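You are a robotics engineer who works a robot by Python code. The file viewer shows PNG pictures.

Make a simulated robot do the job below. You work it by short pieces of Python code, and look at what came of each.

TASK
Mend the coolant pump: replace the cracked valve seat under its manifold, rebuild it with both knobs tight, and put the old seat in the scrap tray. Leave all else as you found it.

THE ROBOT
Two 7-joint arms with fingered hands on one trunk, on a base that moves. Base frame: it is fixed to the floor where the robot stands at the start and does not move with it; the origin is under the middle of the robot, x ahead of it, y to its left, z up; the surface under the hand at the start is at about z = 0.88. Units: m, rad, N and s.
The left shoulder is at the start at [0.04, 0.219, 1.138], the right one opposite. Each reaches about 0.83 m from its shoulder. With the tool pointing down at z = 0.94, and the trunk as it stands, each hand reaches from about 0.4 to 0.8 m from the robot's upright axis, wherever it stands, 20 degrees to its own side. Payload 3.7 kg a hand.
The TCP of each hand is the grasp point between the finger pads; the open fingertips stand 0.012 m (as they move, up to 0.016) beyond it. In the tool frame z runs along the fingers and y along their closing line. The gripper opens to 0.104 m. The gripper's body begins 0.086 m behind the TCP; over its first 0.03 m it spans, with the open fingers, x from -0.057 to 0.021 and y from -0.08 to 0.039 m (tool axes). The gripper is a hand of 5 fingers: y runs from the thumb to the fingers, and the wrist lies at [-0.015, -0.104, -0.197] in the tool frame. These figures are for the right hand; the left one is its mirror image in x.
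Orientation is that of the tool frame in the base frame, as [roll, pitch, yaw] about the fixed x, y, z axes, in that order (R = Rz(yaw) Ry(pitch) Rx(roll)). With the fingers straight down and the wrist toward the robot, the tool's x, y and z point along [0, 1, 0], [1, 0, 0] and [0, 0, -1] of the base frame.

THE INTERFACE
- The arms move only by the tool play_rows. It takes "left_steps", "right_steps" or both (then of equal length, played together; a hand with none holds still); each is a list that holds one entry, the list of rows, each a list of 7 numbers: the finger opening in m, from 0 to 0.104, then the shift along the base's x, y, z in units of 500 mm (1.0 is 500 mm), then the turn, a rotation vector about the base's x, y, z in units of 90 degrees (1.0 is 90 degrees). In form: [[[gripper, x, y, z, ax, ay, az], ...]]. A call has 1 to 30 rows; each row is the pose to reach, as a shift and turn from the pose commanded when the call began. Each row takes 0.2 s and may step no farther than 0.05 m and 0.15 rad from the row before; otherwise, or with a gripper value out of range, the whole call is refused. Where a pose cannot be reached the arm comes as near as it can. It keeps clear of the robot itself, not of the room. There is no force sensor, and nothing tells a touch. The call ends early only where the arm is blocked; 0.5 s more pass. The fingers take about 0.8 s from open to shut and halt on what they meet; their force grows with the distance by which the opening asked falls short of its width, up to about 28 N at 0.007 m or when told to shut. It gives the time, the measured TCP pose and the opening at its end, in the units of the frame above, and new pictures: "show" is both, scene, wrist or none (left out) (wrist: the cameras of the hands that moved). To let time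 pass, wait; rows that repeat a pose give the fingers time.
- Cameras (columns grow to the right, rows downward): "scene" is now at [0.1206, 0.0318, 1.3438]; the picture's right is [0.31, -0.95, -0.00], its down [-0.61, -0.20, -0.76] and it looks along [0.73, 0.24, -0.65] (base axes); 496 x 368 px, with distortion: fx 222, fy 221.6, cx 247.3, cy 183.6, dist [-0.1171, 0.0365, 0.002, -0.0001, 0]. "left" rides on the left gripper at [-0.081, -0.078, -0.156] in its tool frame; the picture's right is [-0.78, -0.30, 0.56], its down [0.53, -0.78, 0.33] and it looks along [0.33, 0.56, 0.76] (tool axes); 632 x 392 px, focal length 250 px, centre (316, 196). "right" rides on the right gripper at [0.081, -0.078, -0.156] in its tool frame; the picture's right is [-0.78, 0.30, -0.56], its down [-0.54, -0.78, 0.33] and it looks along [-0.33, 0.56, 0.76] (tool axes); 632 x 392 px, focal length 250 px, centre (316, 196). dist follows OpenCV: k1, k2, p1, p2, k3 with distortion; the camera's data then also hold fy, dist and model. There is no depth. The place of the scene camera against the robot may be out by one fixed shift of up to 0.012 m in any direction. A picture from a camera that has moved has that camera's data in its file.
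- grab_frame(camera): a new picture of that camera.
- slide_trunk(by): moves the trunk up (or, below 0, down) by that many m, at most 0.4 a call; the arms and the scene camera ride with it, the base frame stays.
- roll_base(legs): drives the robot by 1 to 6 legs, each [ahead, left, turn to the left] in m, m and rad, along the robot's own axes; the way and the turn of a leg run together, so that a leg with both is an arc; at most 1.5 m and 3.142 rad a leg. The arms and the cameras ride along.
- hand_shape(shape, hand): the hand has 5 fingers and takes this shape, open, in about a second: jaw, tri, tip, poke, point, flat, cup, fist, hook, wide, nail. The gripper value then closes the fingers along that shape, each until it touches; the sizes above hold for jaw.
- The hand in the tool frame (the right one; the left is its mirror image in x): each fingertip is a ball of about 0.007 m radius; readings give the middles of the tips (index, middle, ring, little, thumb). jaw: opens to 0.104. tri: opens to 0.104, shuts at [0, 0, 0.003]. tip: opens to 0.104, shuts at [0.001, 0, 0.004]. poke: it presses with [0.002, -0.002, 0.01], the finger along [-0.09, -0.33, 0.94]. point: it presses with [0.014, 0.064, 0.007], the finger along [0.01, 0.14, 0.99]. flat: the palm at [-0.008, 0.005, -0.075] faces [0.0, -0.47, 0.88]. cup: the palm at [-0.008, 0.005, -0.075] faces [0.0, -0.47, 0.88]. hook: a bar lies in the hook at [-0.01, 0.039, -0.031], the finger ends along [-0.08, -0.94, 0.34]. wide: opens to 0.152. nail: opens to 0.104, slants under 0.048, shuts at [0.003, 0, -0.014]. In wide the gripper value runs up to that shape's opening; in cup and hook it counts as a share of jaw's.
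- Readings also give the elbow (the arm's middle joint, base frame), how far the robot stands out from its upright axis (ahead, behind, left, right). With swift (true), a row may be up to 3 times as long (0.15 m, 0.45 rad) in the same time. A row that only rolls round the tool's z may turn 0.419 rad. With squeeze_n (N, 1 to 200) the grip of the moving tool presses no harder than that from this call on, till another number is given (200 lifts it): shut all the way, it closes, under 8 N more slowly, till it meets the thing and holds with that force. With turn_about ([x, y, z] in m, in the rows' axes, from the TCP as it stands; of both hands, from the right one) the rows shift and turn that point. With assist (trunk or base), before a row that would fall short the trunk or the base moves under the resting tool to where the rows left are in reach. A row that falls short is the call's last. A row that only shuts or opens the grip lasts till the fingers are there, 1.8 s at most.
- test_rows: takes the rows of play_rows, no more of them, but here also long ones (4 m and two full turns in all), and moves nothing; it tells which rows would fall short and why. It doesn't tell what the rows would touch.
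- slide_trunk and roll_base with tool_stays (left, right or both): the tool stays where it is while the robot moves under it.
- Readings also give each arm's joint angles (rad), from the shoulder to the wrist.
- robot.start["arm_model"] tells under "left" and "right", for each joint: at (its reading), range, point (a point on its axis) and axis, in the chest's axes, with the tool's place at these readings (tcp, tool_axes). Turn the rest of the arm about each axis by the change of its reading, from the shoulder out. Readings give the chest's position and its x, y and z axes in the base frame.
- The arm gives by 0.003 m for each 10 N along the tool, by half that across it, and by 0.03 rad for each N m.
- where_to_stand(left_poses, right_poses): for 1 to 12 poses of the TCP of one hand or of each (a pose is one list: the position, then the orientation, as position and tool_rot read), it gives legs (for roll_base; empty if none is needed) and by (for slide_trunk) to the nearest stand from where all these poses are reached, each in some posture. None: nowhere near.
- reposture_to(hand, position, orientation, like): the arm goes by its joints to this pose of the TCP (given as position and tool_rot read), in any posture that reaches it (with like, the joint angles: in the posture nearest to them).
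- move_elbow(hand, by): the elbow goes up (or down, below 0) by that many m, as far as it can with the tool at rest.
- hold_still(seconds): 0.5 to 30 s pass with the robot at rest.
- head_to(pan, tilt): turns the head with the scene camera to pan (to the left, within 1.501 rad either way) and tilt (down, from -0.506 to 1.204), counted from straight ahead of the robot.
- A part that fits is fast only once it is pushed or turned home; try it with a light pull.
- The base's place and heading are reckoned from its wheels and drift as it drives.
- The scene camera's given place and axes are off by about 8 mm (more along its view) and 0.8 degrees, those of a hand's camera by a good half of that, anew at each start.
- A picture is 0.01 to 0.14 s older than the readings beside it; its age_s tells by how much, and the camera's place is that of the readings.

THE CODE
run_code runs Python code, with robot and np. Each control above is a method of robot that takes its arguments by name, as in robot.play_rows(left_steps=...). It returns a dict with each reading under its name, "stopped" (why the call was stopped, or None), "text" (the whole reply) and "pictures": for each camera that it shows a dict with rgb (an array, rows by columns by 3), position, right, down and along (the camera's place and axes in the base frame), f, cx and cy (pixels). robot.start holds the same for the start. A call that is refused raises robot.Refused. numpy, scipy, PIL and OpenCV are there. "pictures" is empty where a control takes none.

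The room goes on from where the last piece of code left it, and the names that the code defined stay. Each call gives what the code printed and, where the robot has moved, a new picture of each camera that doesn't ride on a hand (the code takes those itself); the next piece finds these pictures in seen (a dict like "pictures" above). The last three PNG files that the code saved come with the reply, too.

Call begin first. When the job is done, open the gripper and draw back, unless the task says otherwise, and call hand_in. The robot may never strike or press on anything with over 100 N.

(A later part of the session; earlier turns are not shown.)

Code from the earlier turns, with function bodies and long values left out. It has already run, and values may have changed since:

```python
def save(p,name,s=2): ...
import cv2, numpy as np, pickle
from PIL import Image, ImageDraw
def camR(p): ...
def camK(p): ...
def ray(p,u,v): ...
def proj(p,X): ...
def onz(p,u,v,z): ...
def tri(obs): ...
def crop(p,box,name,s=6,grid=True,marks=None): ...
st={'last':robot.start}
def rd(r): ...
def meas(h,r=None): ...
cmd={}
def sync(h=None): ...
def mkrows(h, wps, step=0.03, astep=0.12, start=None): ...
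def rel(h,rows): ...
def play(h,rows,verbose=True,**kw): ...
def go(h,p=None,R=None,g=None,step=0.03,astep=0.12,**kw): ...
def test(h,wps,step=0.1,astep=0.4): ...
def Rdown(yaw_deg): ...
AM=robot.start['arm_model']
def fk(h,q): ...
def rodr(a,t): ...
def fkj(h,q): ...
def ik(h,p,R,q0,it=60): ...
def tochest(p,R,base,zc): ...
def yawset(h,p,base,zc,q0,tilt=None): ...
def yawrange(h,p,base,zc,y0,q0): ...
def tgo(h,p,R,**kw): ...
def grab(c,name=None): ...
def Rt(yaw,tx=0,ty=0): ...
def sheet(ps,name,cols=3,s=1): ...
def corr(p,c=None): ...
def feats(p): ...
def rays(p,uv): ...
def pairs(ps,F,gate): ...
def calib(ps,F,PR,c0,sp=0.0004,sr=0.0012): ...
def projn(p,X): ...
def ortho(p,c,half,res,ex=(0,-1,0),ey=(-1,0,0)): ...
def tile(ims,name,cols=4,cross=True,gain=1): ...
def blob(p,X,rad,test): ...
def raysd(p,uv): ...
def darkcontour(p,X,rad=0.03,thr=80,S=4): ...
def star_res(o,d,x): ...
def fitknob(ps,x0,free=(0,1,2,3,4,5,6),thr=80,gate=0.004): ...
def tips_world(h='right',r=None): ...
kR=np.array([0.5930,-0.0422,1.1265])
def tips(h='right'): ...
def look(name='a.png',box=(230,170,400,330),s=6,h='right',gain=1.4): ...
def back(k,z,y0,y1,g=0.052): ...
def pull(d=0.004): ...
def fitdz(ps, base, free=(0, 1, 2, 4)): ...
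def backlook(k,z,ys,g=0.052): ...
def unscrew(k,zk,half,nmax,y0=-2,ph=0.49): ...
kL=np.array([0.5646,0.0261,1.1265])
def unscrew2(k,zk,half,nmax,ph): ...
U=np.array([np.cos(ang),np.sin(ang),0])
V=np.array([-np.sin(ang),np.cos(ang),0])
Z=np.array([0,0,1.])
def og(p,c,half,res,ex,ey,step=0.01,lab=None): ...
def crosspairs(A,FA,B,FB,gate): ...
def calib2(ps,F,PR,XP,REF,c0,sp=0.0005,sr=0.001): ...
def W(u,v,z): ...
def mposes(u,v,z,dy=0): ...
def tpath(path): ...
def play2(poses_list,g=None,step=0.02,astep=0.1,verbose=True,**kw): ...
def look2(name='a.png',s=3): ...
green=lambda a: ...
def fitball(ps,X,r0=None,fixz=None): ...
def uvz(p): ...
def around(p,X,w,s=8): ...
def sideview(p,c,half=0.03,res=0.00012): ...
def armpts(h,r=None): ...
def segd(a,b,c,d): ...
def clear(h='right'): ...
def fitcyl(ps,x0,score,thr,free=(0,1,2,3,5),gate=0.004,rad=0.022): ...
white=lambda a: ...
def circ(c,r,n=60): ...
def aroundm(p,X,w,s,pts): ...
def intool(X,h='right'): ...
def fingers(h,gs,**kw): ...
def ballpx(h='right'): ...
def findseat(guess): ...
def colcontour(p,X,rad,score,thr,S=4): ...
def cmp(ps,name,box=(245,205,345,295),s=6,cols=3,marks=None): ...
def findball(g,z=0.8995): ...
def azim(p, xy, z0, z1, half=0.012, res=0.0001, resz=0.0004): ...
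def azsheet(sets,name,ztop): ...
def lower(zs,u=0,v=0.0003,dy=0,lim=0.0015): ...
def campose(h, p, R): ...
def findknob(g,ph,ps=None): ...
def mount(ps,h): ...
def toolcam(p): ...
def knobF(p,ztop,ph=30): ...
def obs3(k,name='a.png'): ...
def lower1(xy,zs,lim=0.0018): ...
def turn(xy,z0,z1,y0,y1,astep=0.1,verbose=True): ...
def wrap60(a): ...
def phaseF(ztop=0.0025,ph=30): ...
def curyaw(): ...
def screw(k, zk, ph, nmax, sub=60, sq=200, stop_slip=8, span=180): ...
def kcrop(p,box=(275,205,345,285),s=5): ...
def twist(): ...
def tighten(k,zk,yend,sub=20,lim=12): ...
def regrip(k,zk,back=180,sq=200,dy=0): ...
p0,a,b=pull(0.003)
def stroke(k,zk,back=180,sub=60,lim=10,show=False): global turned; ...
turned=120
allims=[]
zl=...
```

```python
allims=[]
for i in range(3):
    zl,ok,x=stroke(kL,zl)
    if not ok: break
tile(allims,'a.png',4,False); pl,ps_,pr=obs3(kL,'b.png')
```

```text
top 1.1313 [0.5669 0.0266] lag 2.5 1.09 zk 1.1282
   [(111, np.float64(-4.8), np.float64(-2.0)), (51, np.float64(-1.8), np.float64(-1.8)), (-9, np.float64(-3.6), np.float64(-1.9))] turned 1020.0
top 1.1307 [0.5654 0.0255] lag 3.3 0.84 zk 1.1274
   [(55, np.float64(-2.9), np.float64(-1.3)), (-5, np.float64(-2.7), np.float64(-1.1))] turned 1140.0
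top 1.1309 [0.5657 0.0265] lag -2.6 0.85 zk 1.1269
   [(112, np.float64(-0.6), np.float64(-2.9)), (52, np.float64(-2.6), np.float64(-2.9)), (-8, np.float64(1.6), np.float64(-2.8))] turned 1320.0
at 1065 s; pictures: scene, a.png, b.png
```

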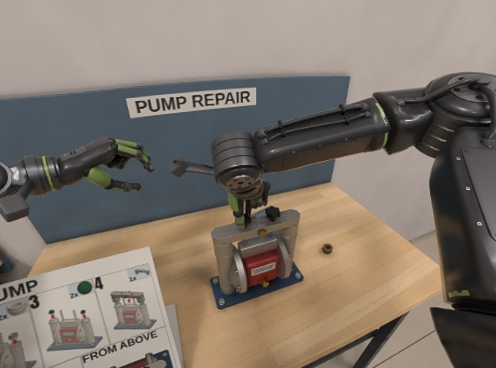

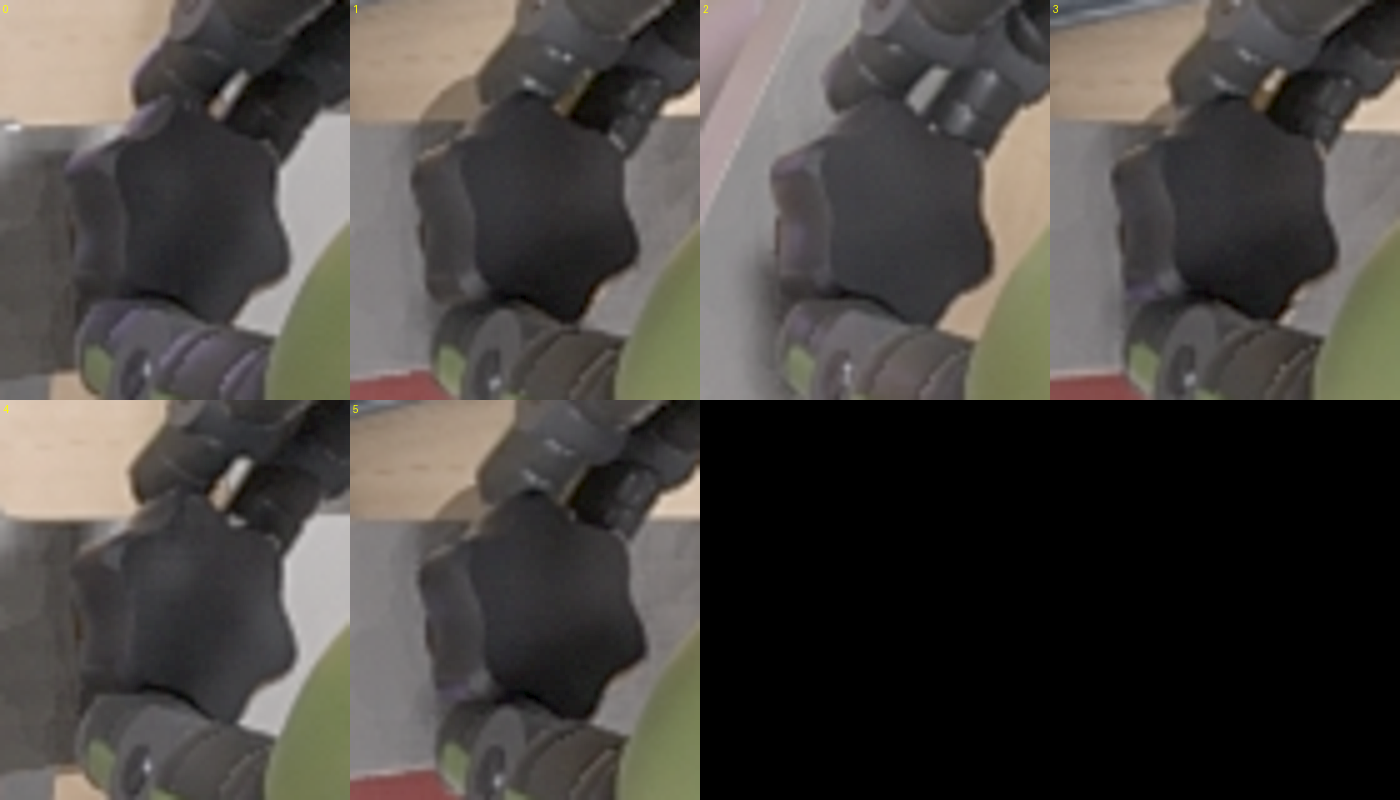

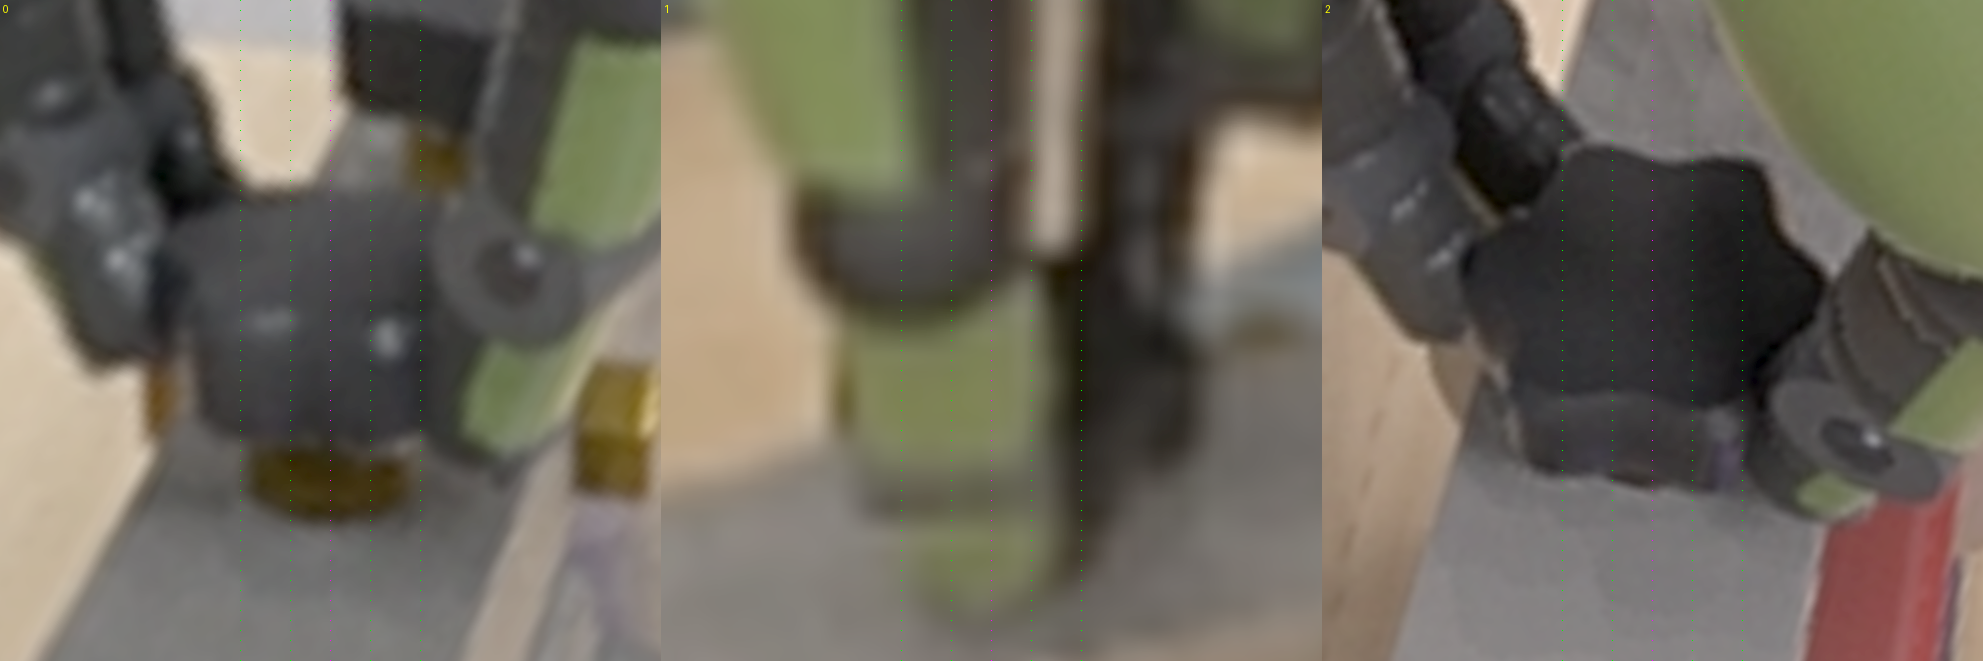

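```python
allims=[]; zl=1.1268
zl,ok,x=stroke(kL,zl,sub=30,lim=12)
if ok: zl,ok,x=stroke(kL,max(zl,1.1264),sub=20,lim=12)
tile(allims,'a.png',4,False); print(curyaw())
```

```text
top 1.1294 [0.5657 0.0274] lag 2.7 0.87 zk 1.1268
   [(85, np.float64(0.4), np.float64(-2.5)), (55, np.float64(-3.0), np.float64(-2.4)), (25, np.float64(-7.4), np.float64(-3.0)), (-5, np.float64(-6.8), np.float64(-2.9))] turned 1440.0
top 1.1284 [0.5655 0.027 ] lag -5.2 0.43 zk 1.1264
   [(149, np.float64(-3.3), np.float64(-2.4)), (129, np.float64(-1.2), np.float64(-2.4)), (109, np.float64(1.8), np.float64(-2.3)), (89, np.float64(6.7), np.float64(-2.3)), (69, np.float64(-0.2), np.float64(-2.0)), (49, np.float64(1.8), np.float64(-1.8)), (29, np.float64(6.9), np.float64(-2.0)), (9, np.float64(16.0), np.float64(-2.2))] turned 1600.0
9.41044806698064
at 1104 s; pictures: scene, a.png
```

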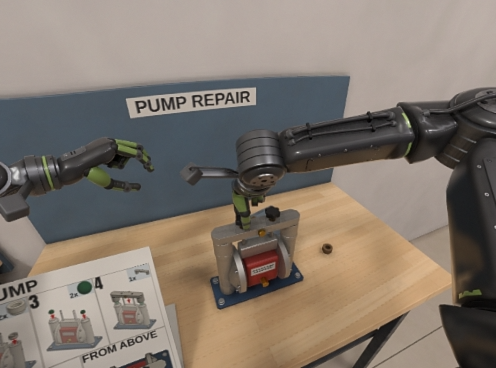

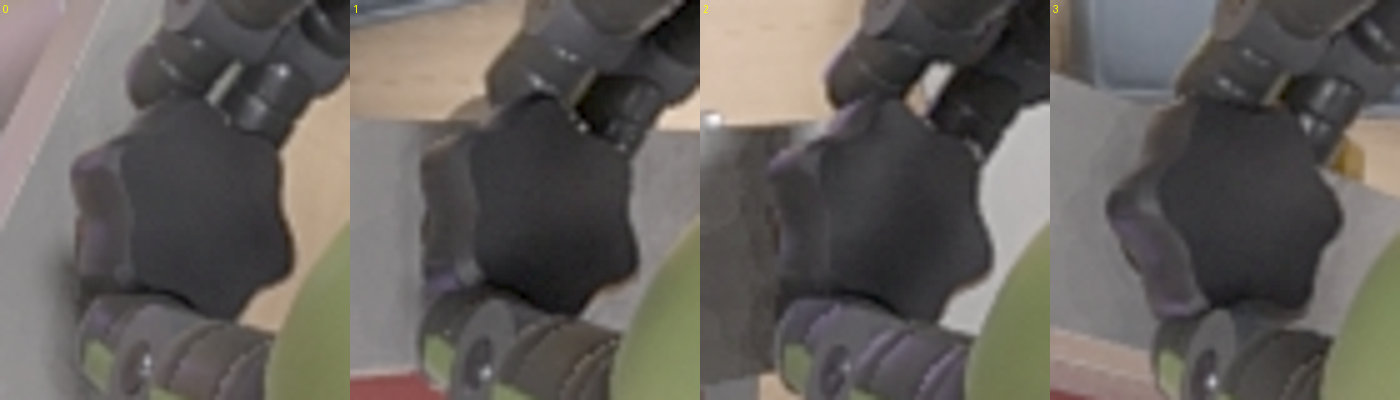

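```python
def absphase(ph0):
    p=grab('right'); best=None
    for d in (0,-12,12):
        x,e=knobF(p,0.003,ph0+d)
        tc=toolcam(p); uv=darkcontour(tc,[0,0,-0.002]); dd=raysd(tc,uv); res=star_res(np.tile(tc['position'],(len(dd),1)),dd,x); sc=np.mean(np.exp(-(res/0.0006)**2))*len(res)
        if best is None or sc>best[0]: best=(sc,x,e)
    return np.degrees(best[1][4]),p
def creep(k,z,n,sub=10,ph0=50,lim=40):
    y=curyaw(); ims=[]
    for i in range(n+1):
        if i: turn(k,z,z,y,y-sub,astep=0.06,verbose=False); y-=sub
        r,p=absphase(ph0); ph0=ph0+wrap60(r-ph0); t=twist(); ims.append(kcrop(p))
        print('yaw',round(y,1),'rel',round(ph0,1),'abs',round(y+ph0,1),'twist',round(t,1),tips())
        if t>lim: break
    tile(ims,'a.png',5,False)
creep(kL,cmd['right'][0][2],4,ph0=55)
```

```text
yaw 9.4 rel 54.5 abs 63.9 twist 16.0 [[9.3, 18.2, 3.7], [-8.1, 18.0, 3.9], [-2.4, -20.5, 2.1]]
yaw -0.6 rel 55.6 abs 55.0 twist 12.5 [[9.3, 18.2, 3.7], [-8.1, 18.0, 3.9], [-3.7, -20.0, 2.0]]
yaw -10.6 rel 57.7 abs 47.1 twist 18.0 [[8.3, 16.8, 3.9], [-8.6, 17.8, 4.6], [-5.2, -20.5, 2.4]]
yaw -20.6 rel 45.7 abs 25.1 twist 23.6 [[8.3, 16.8, 3.9], [-8.6, 17.8, 4.6], [-6.4, -20.4, 2.4]]
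yaw -30.6 rel 29.6 abs -1.0 twist 24.1 [[9.0, 17.1, 2.0], [-8.1, 17.8, 4.0], [-8.2, -19.6, 1.2]]
at 1107 s; pictures: scene, a.png
```

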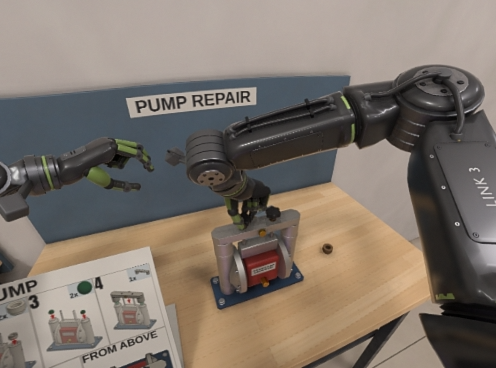

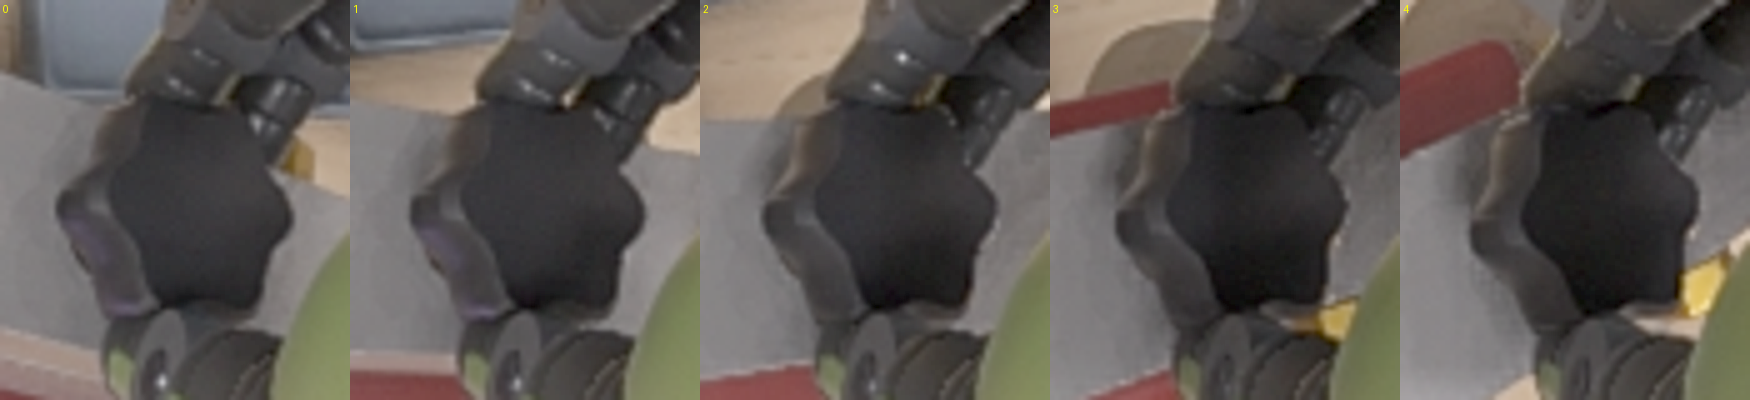

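```python
z=cmd['right'][0][2]; y=curyaw()
go('right',[kL[0],kL[1],z],Rdown(y+14),astep=0.06,verbose=False); print('relaxed',twist(),tips())
go('right',g=0.052,verbose=False)
def where(k,z,ys):
    ps=backlook(k,z,ys); r=[]
    for p0 in (0,20,40):
        x,e=fitdz(ps,[k[0],k[1],1.129,0,np.radians(p0),0.017,0.0018],(0,1,2,4)); r.append((e,x))
    e,x=min(r,key=lambda t:t[0]); print(x[:3],'phase',round(np.degrees(x[4])%60,1),e,[round(np.degrees(t[1][4])%60,1) for t in r]); return x,ps
x,ps=where(kL,z,[40,80,120]); phL=np.degrees(x[4])%60
tile([kcrop(p) for p in ps],'a.png',3,False)
```

```text
relaxed 8.744673912144664 [[9.3, 18.3, 3.2], [-9.5, 17.3, 2.8], [-3.1, -20.0, 2.1]]
[0.5648 0.0256 1.1293] phase 36.7 1.19 [np.float64(36.7), np.float64(36.7), np.float64(36.9)]
at 1115 s; pictures: scene, a.png
```

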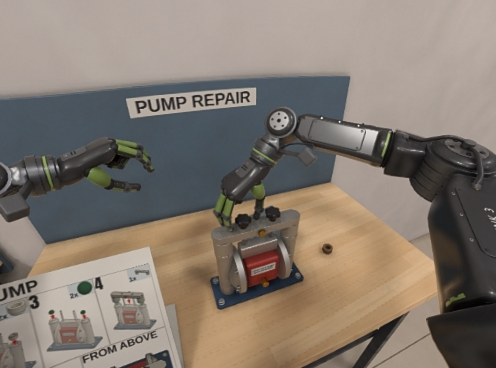

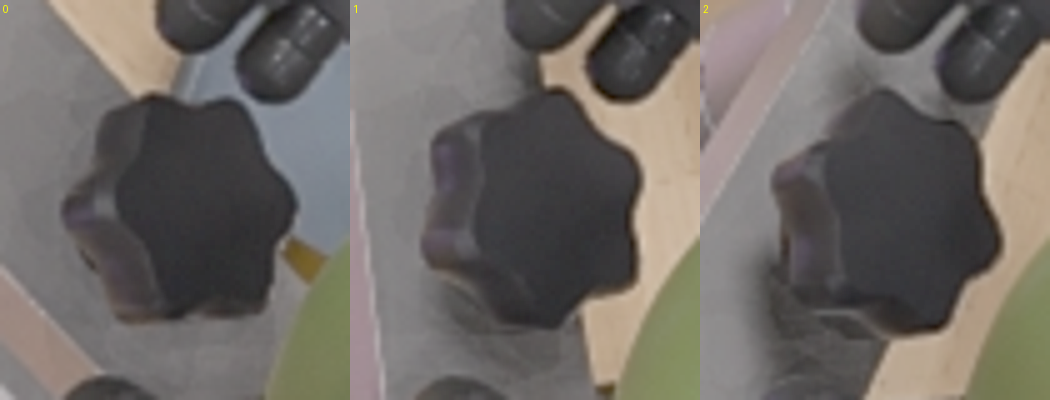

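```python
go('right',[kL[0],kL[1],1.165],verbose=False)
go('right',[kR[0],kR[1],1.165],Rdown(97.3),verbose=False)
go('right',[kR[0],kR[1],1.1275],step=0.01,verbose=False)
x,ps=where(kR,1.1275,[137,97.3]); phR=np.degrees(x[4])%60
y0=97.3+wrap60(phR-30-97.3)
go('right',[kR[0],kR[1],1.1268],Rdown(y0),verbose=False); go('right',g=0.0,verbose=False,squeeze_n=200)
creep(kR,1.1268,6,ph0=30,lim=22)
```

```text
[ 0.5931 -0.044   1.1322] phase 6.4 0.58 [np.float64(6.7), np.float64(6.6), np.float64(6.4)]
yaw 96.4 rel 30.1 abs 126.5 twist -1.6 [[8.2, 20.4, 4.7], [-9.6, 19.8, 4.0], [0.2, -20.7, 2.8]]
yaw 86.4 rel 38.4 abs 124.9 twist 6.8 [[8.0, 18.2, 4.0], [-11.0, 18.8, 3.5], [-4.0, -20.6, 2.8]]
yaw 76.4 rel 49.4 abs 125.8 twist 6.3 [[8.3, 17.3, 4.3], [-11.2, 16.8, 3.9], [-5.7, -20.1, 2.1]]
yaw 66.4 rel 56.9 abs 123.4 twist 13.8 [[9.7, 17.4, 3.9], [-10.2, 18.1, 4.3], [-6.5, -18.8, 1.2]]
yaw 56.4 rel 57.5 abs 113.9 twist 21.4 [[9.7, 17.4, 3.9], [-9.8, 17.6, 3.1], [-6.9, -19.7, 1.8]]
yaw 46.4 rel 62.0 abs 108.4 twist 12.9 [[12.4, 17.1, 3.7], [-10.3, 16.8, 3.3], [-6.0, -19.1, 2.1]]
yaw 36.4 rel 64.4 abs 100.8 twist 19.4 [[7.8, 18.1, 3.7], [-10.4, 15.4, 3.3], [-7.9, -19.5, 1.1]]
at 1130 s; pictures: scene, a.png
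```

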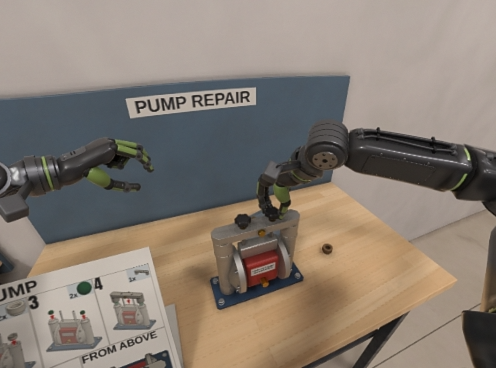

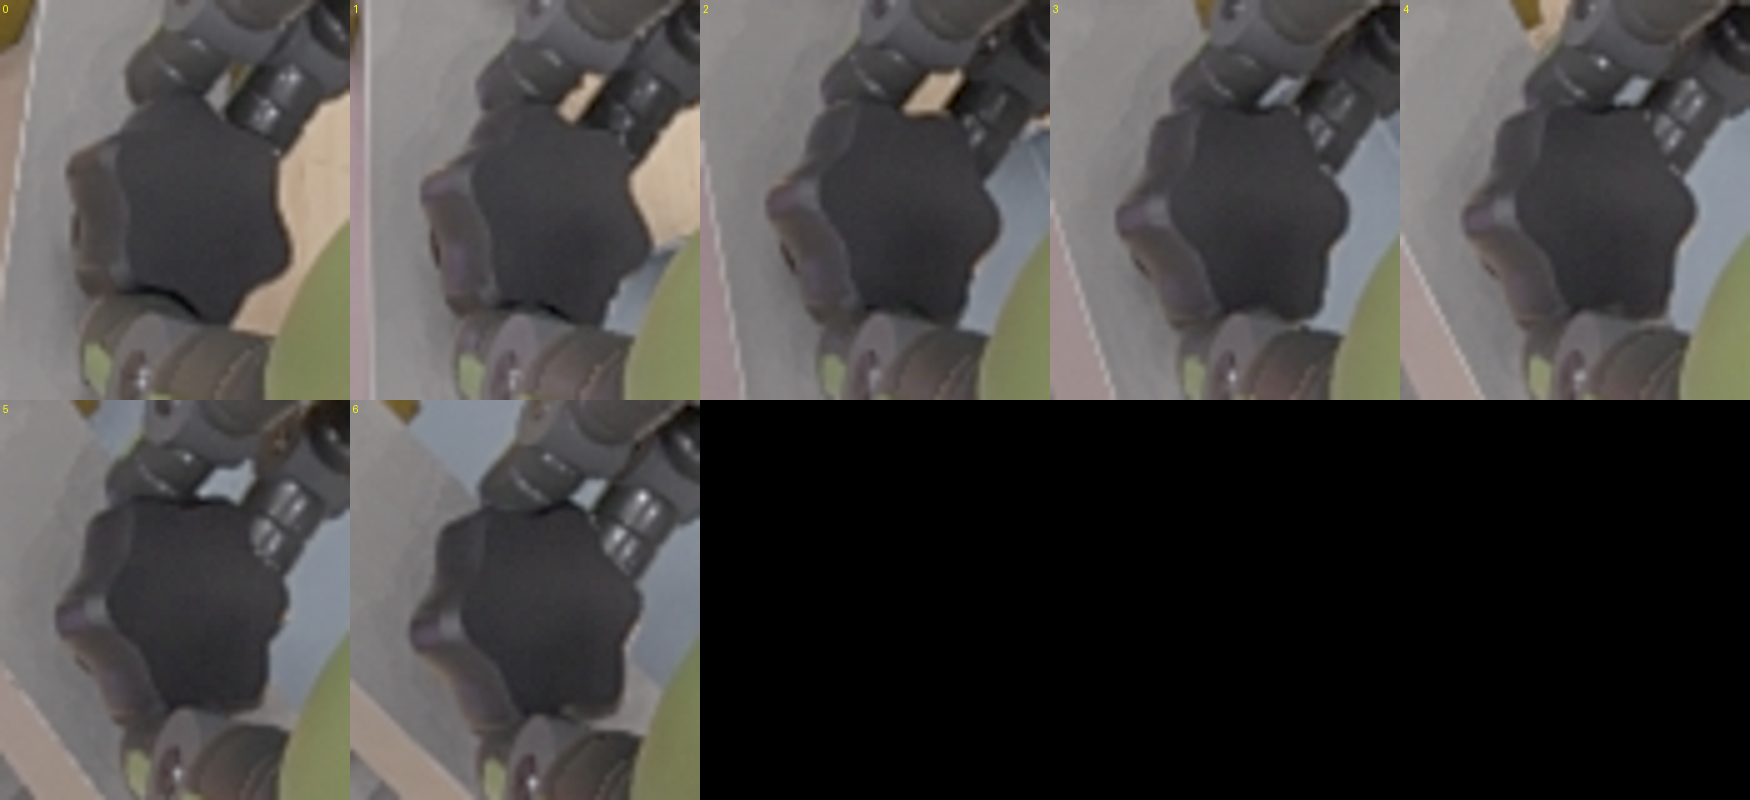

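```python
creep(kR,1.1268,3,ph0=64,lim=32)
```

```text
yaw 36.4 rel 64.5 abs 101.0 twist 19.4 [[7.8, 18.1, 3.7], [-10.4, 15.4, 3.3], [-7.9, -19.5, 1.1]]
yaw 26.4 rel 49.8 abs 76.2 twist 23.0 [[7.8, 18.1, 3.7], [-10.4, 15.4, 3.3], [-9.0, -19.7, 2.5]]
yaw 16.4 rel 71.0 abs 87.4 twist 26.5 [[8.0, 16.9, 3.9], [-9.7, 17.2, 2.9], [-10.3, -18.6, 0.6]]
yaw 6.4 rel 69.0 abs 75.5 twist 25.0 [[8.0, 14.6, 3.4], [-9.7, 17.2, 2.9], [-14.3, -18.0, -0.1]]
at 1133 s; pictures: scene, a.png
```

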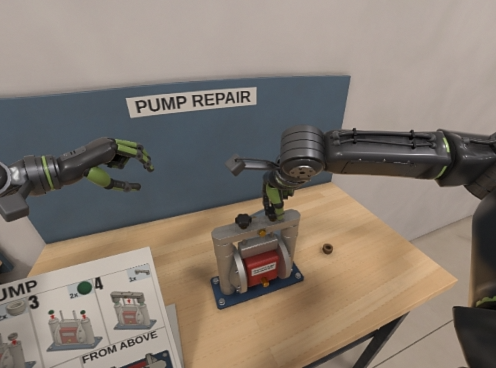

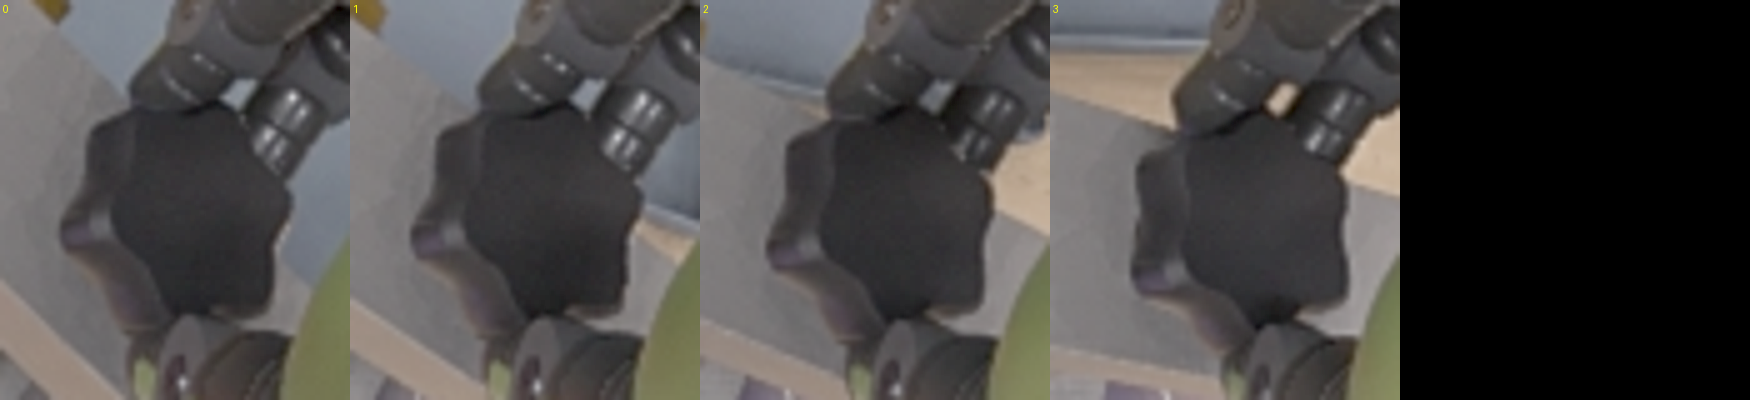

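```python
z=cmd['right'][0][2]; y=curyaw()
go('right',[kR[0],kR[1],z],Rdown(y+28),astep=0.06,verbose=False); print('relaxed',twist(),tips())
go('right',g=0.052,verbose=False)
x,ps=where(kR,1.1275,[60,100,140]); phR=np.degrees(x[4])%60
tile([kcrop(p) for p in ps],'a.png',3,False)
go('right',[kR[0],kR[1],1.165],verbose=False)
go('right',[kL[0],kL[1],1.165],Rdown(126.7),verbose=False)
go('right',[kL[0],kL[1],1.1275],step=0.01,verbose=False)
x,ps=where(kL,1.1275,[86.7,126.7]); phL=np.degrees(x[4])%60
```

```text
relaxed 2.337564743901353 [[11.0, 19.3, 4.7], [-9.6, 14.9, 3.3], [-0.6, -20.6, 1.7]]
[ 0.5931 -0.042   1.1286] phase 23.6 1.05 [np.float64(23.3), np.float64(23.6), np.float64(23.8)]
[0.5668 0.0287 1.1267] phase 35.9 0.99 [np.float64(39.4), np.float64(35.9), np.float64(36.4)]
at 1147 s; pictures: scene, a.png
```

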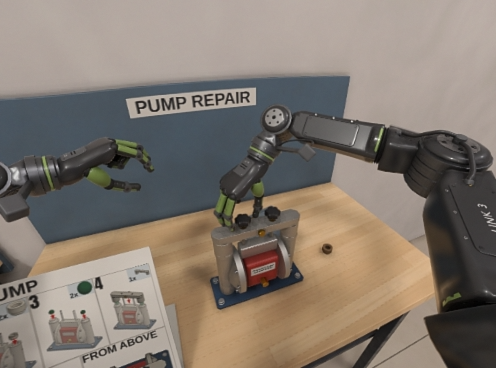

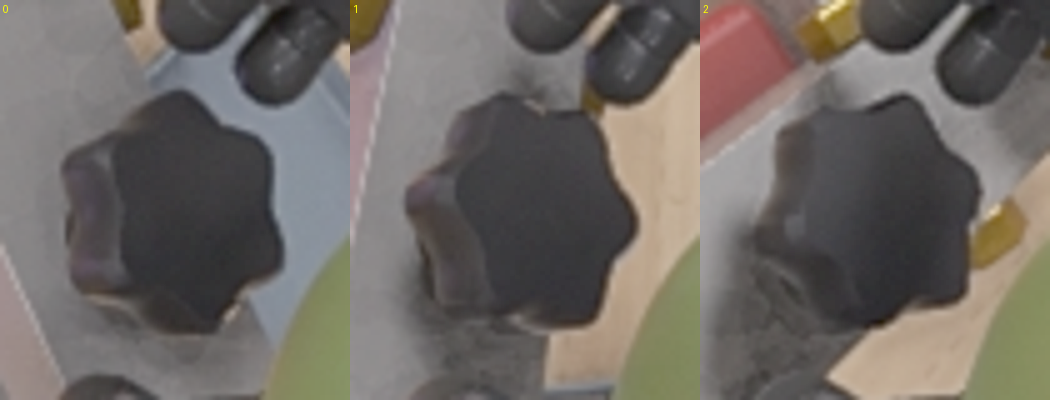

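```python
go('right',[kL[0],kL[1],1.1268],Rdown(126.3),verbose=False); go('right',g=0.0,verbose=False,squeeze_n=200)
creep(kL,1.1268,6,ph0=30,lim=30)
```

```text
yaw 126.3 rel 31.3 abs 157.6 twist 3.0 [[8.2, 19.3, 3.8], [-9.3, 20.9, 3.4], [-0.4, -21.0, 3.5]]
yaw 116.3 rel 41.5 abs 157.8 twist 5.6 [[9.1, 19.2, 3.9], [-9.3, 22.0, 3.7], [-3.9, -20.8, 1.4]]
yaw 106.3 rel 46.6 abs 152.9 twist 7.1 [[9.5, 18.6, 3.8], [-9.7, 19.5, 2.6], [-4.2, -18.5, 2.0]]
yaw 96.3 rel 56.8 abs 153.1 twist 11.6 [[9.6, 17.7, 3.3], [-9.8, 19.3, 3.5], [-7.1, -18.9, 2.3]]
yaw 86.3 rel 66.3 abs 152.6 twist 20.0 [[10.0, 17.2, 2.8], [-8.5, 19.8, 2.3], [-8.3, -17.3, 1.0]]
yaw 76.3 rel 71.6 abs 147.9 twist 18.5 [[11.1, 16.5, 2.8], [-8.5, 19.8, 2.3], [-10.8, -17.5, 0.5]]
yaw 66.3 rel 78.2 abs 144.5 twist 27.0 [[9.7, 15.0, 2.2], [-8.5, 19.8, 2.3], [-14.5, -17.1, 0.2]]
at 1156 s; pictures: scene, a.png
```

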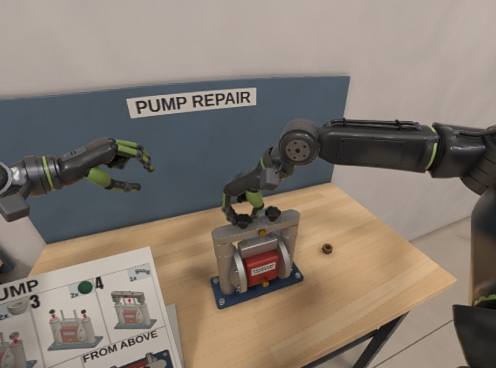

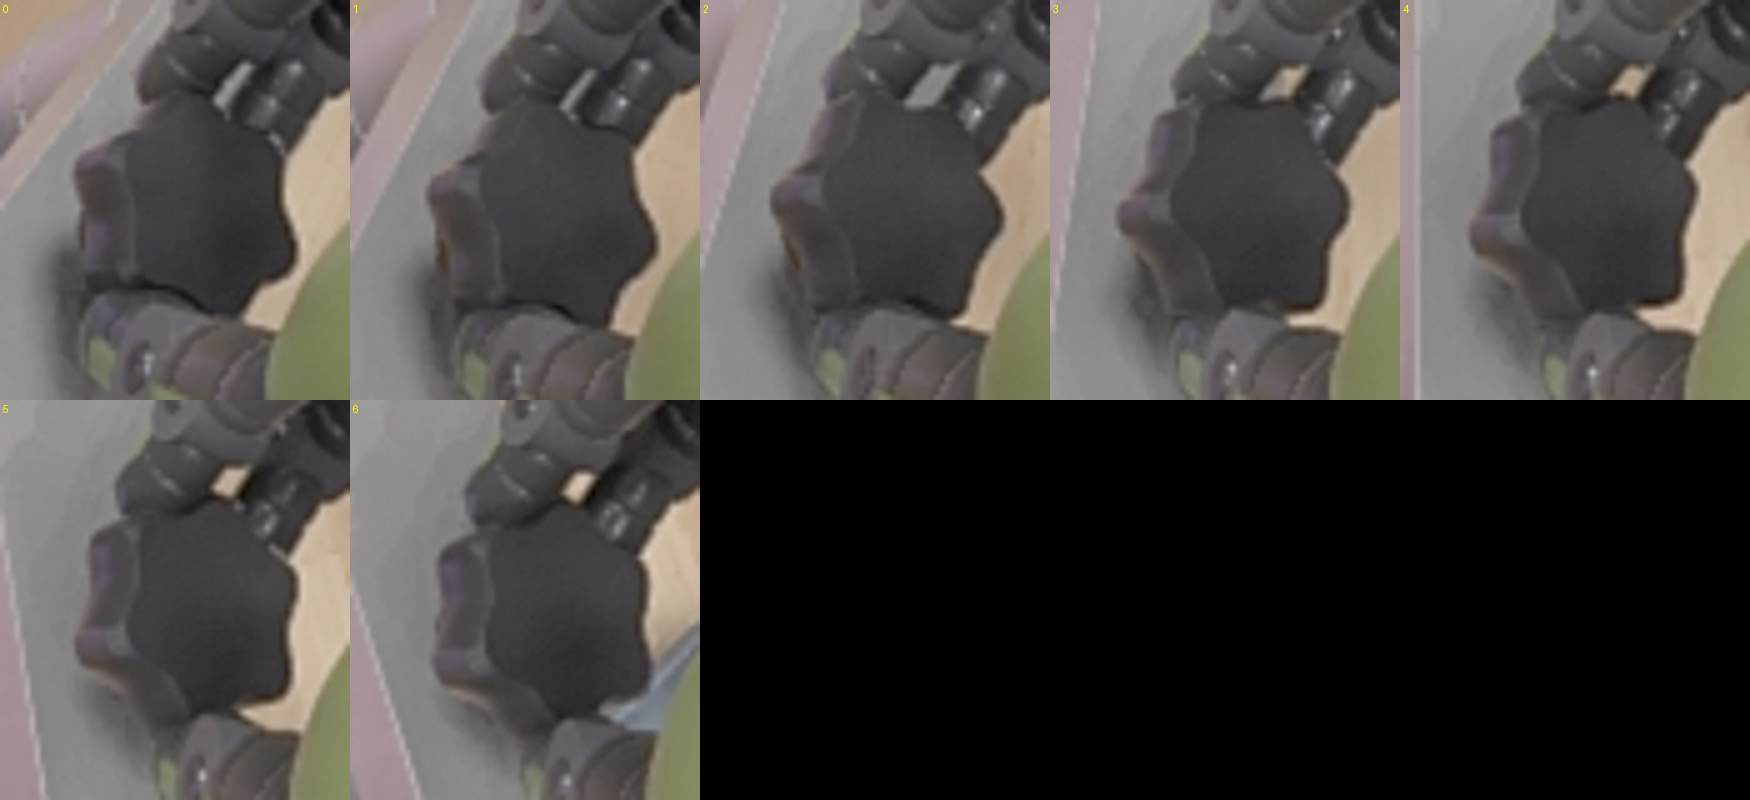

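```python
z=cmd['right'][0][2]; y=curyaw()
go('right',[kL[0],kL[1],z],Rdown(y+28),astep=0.06,verbose=False); print('relaxed',twist(),tips())
go('right',g=0.052,verbose=False)
x,ps=where(kL,1.1275,[95,135,55]); phL=np.degrees(x[4])%60
go('right',[kL[0],kL[1],1.19],verbose=False)
go('right',W(0.0,-0.17,1.19),Rdown(60),verbose=False)
pl=corr(grab('left')); ps_=grab('scene'); pr=corr(grab('right'))
ims=[]
for p in (pl,ps_,pr):
    c=W(0,0,1.07); d=c-p['position'];d/=np.linalg.norm(d); ex=np.cross(d,Z);ex/=np.linalg.norm(ex); ey=np.cross(d,ex)
    a=ortho(p,c,0.13,0.0004,ex,ey); ims.append((255*(a/255.)**(1/1.3)).astype(np.uint8))
tile(ims,'a.png',3,False)
```

```text
relaxed 7.544289857668149 [[10.0, 20.1, 3.3], [-11.1, 16.9, 2.7], [-2.4, -18.9, 2.4]]
[0.5653 0.0261 1.1287] phase 28.8 0.58 [np.float64(28.8), np.float64(28.8), np.float64(28.9)]
at 1167 s; pictures: scene, a.png
```

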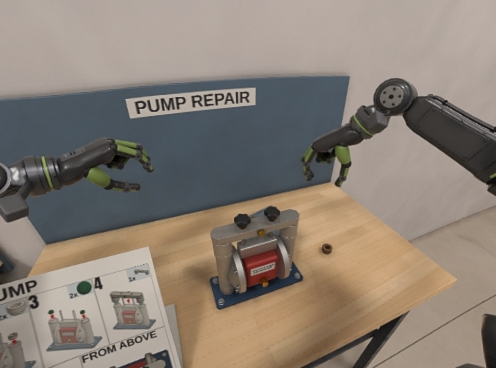

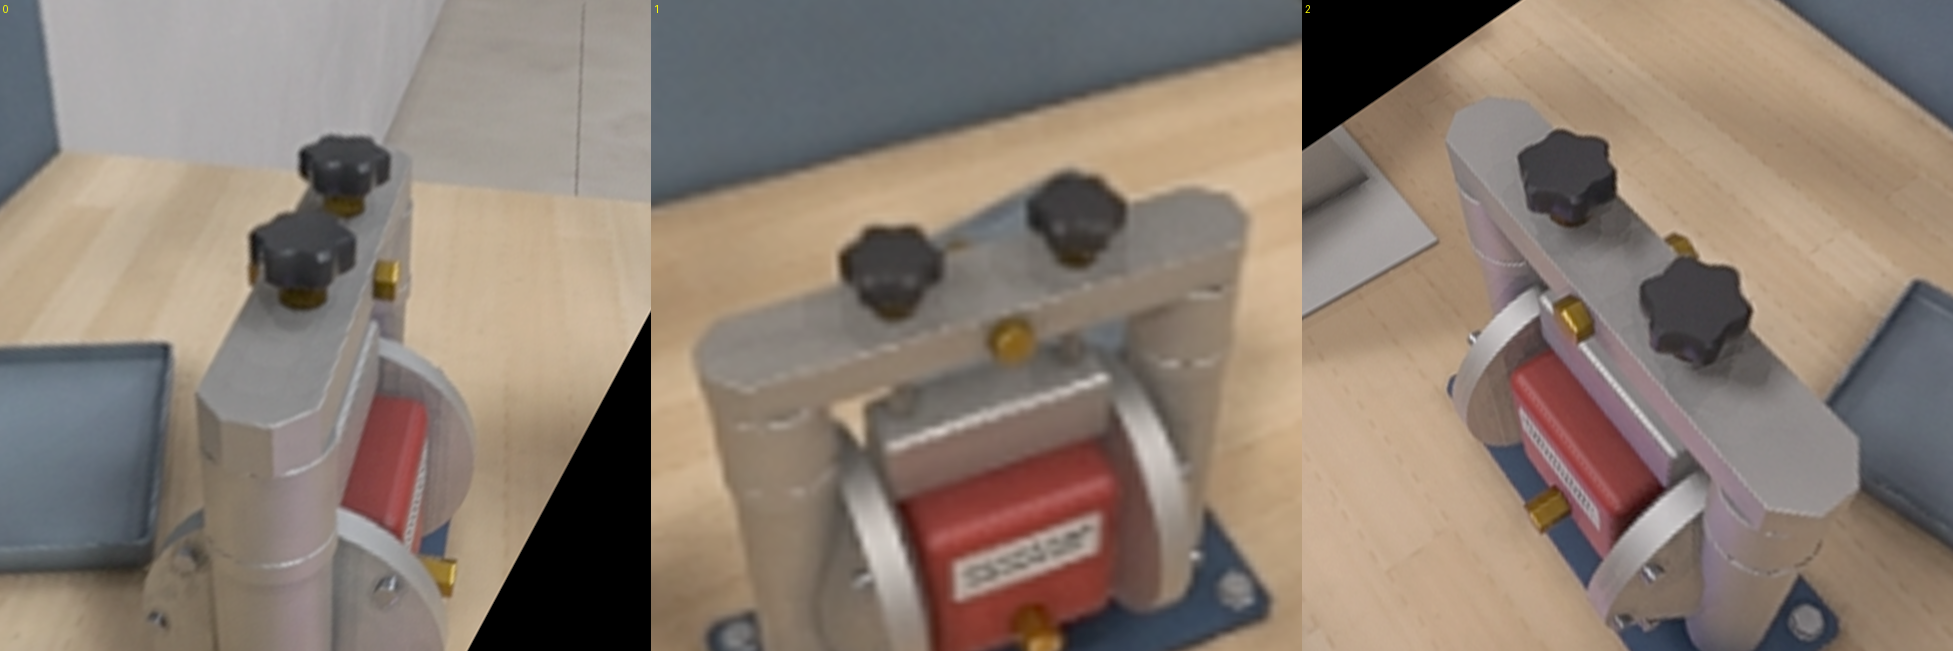

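```python
r=robot.head_to(pan=0.5,tilt=0.55); rd(r); p1=r['pictures']['scene']
r=robot.head_to(pan=1.2,tilt=0.6); rd(r); p2=r['pictures']['scene']
Image.fromarray(p1['rgb']).resize((992,736),Image.LANCZOS).save('a.png'); Image.fromarray(p2['rgb']).resize((992,736),Image.LANCZOS).save('b.png')
print(r['text'])
```

```text
clock: 1170.3
left_position: [0.5574, 0.2317, 1.2395]
left_tool_rot: [2.36, -0.002, 0.787]
left_finger_gap: 0.0287
left_shape: tri
left_fingertips: [[-0.0079, 0.0218, 0.004], [0.0084, 0.0215, 0.0038], [0.0248, -0.0067, -0.0546], [0.0357, -0.0074, -0.0615], [0.0002, -0.0236, 0.0046]]
left_joint angles: [1.342, 0.421, -0.929, 1.356, 2.002, -0.806, -0.695]
left_elbow: [0.1512, 0.4335, 1.1792]
right_position: [0.6415, -0.1656, 1.1878]
right_tool_rot: [-3.136, -0.001, 2.612]
right_finger_gap: 0.0526
right_shape: tri
right_fingertips: [[0.0071, 0.033, 0.0038], [-0.0092, 0.0335, 0.0041], [-0.0252, -0.007, -0.0555], [-0.0356, -0.008, -0.0621], [-0.0002, -0.0352, 0.0028]]
right_joint angles: [2.375, 1.443, -1.969, 1.641, 1.88, -1.347, -0.283]
right_elbow: [0.387, -0.4315, 1.2708]
trunk travel left (down, up): [-0.474, -0.003]
robot x, y, heading: [0.0396, -0.0191, 0.538]
stands out: [0.623, 0.285, 0.412, 0.59]
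chest position: [0.0443, -0.0197, 1.2357]
chest axes: [[0.8576, 0.5143, -0.0026], [-0.5143, 0.8576, 0.0016], [0.003, 0.0, 1.0]]
head pan, tilt: [1.199, 0.599]
at 1170 s; pictures: scene, a.png, b.png
```

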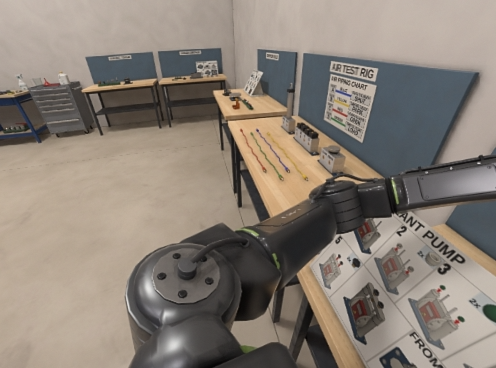

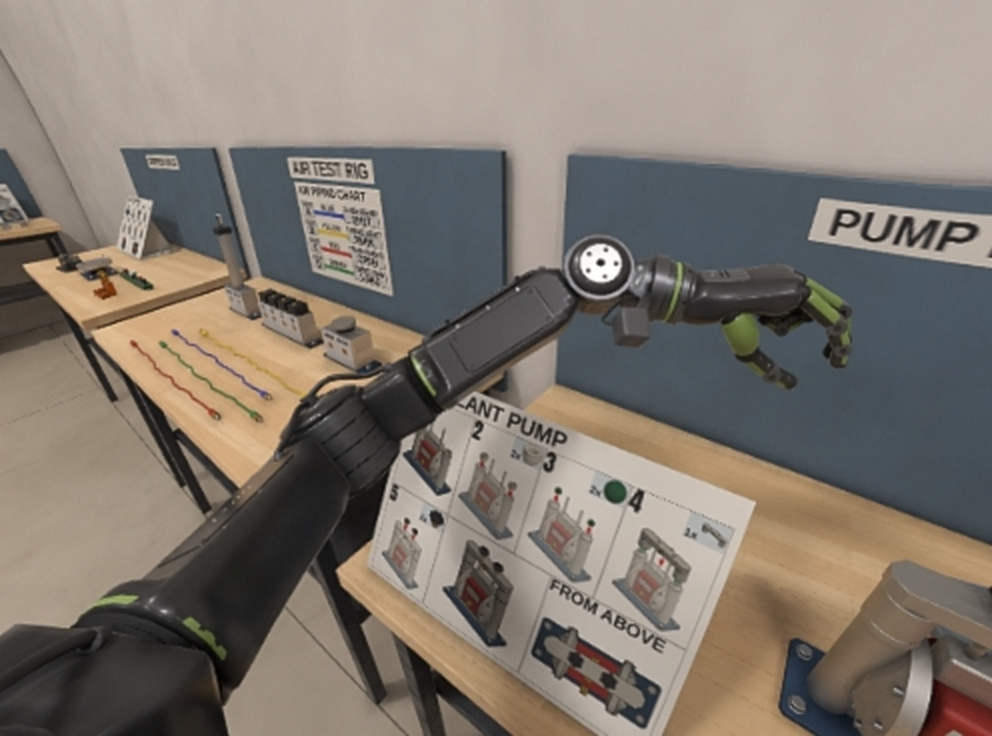

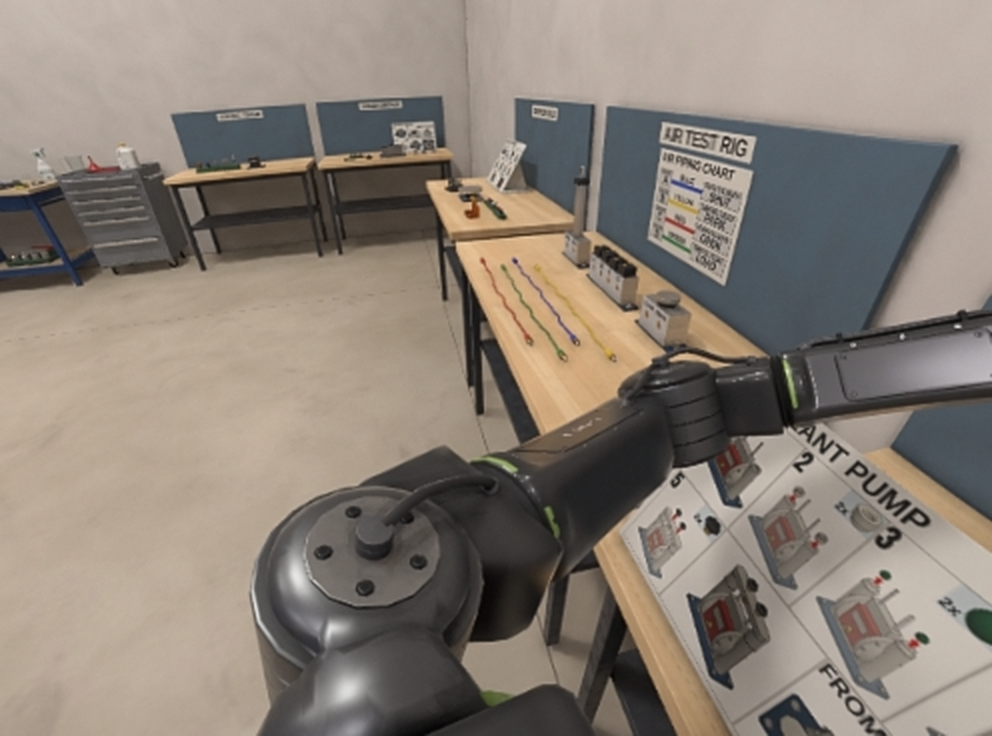

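```python
r=rd(robot.head_to(pan=0.0,tilt=0.55)); sync()
for h in ('left','right'):
    pts=armpts(h); print(h,[uvz(p).round(3) for p in pts[[0,1,3,5]]], np.linalg.norm(pts[3]-pts[1]),np.linalg.norm(pts[5]-pts[3])); print(AM[h]['range'])
wp=[(W(0.06,0.30,1.25),Rt(-20,-25,0),None),(W(0.05,0.36,1.24),Rt(0,-10,0),None)]
print(test('left',wp))
```

```text
left [array([-0.487,  0.344,  1.237]), array([-0.498,  0.411,  1.237]), array([-0.228,  0.571,  1.181]), array([-0.003,  0.431,  1.308])] 0.3178373493384642 0.2935243100588778
[[-1.15192, 2.96706], [-0.40143, 2.56563], [-2.56563, 2.56563], [0.03491, 2.51327], [-2.86234, 2.86234], [-2.00713, 2.00713], [-3.00197, 3.00197]]
right [array([-0.44 ,  0.046,  1.236]), array([-0.429, -0.022,  1.236]), array([-0.335, -0.323,  1.272]), array([-0.075, -0.247,  1.387])] 0.31778606992082176 0.293537870046158
[[-1.15192, 2.96706], [-0.40143, 2.56563], [-2.56563, 2.56563], [0.03491, 2.51327], [-2.86234, 2.86234], [-2.00713, 2.00713], [-3.00197, 3.00197]]
every row is in reach
left fingertips at the last pose, as now bent (base frame): [[0.513, 0.336, 1.24], [0.513, 0.353, 1.24], [0.474, 0.37, 1.293], [0.472, 0.381, 1.3], [0.469, 0.344, 1.232]]
at 1172 s; pictures: scene
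```

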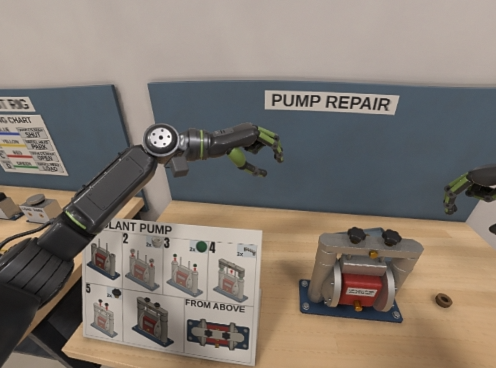

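```python
play('left',mkrows('left',wp,0.025,0.1))
pts=armpts('left'); print([uvz(p).round(3) for p in pts[[1,3,5]]], st['last']['left_joint angles'])
pA=corr(grab('left')); Image.fromarray(pA['rgb']).resize((1264,784),Image.LANCZOS).save('a.png')
Image.fromarray(og(pA,W(0.08,0.45,0.905),0.2,0.0005,-V,-U,0.02)).save('b.png')
```

```text
left pos [0.4904 0.3436 1.24  ] err mm [-0.0577 -0.8559  0.    ] rot err [-0.003  -0.0011 -0.0028] gap 0.0287 t 1174.7
[array([-0.498,  0.412,  1.237]), array([-0.269,  0.619,  1.312]), array([-0.075,  0.425,  1.417])] [1.838, 0.621, -1.367, 1.569, 1.435, -1.183, 0.478]
at 1175 s; pictures: scene, a.png, b.png
```

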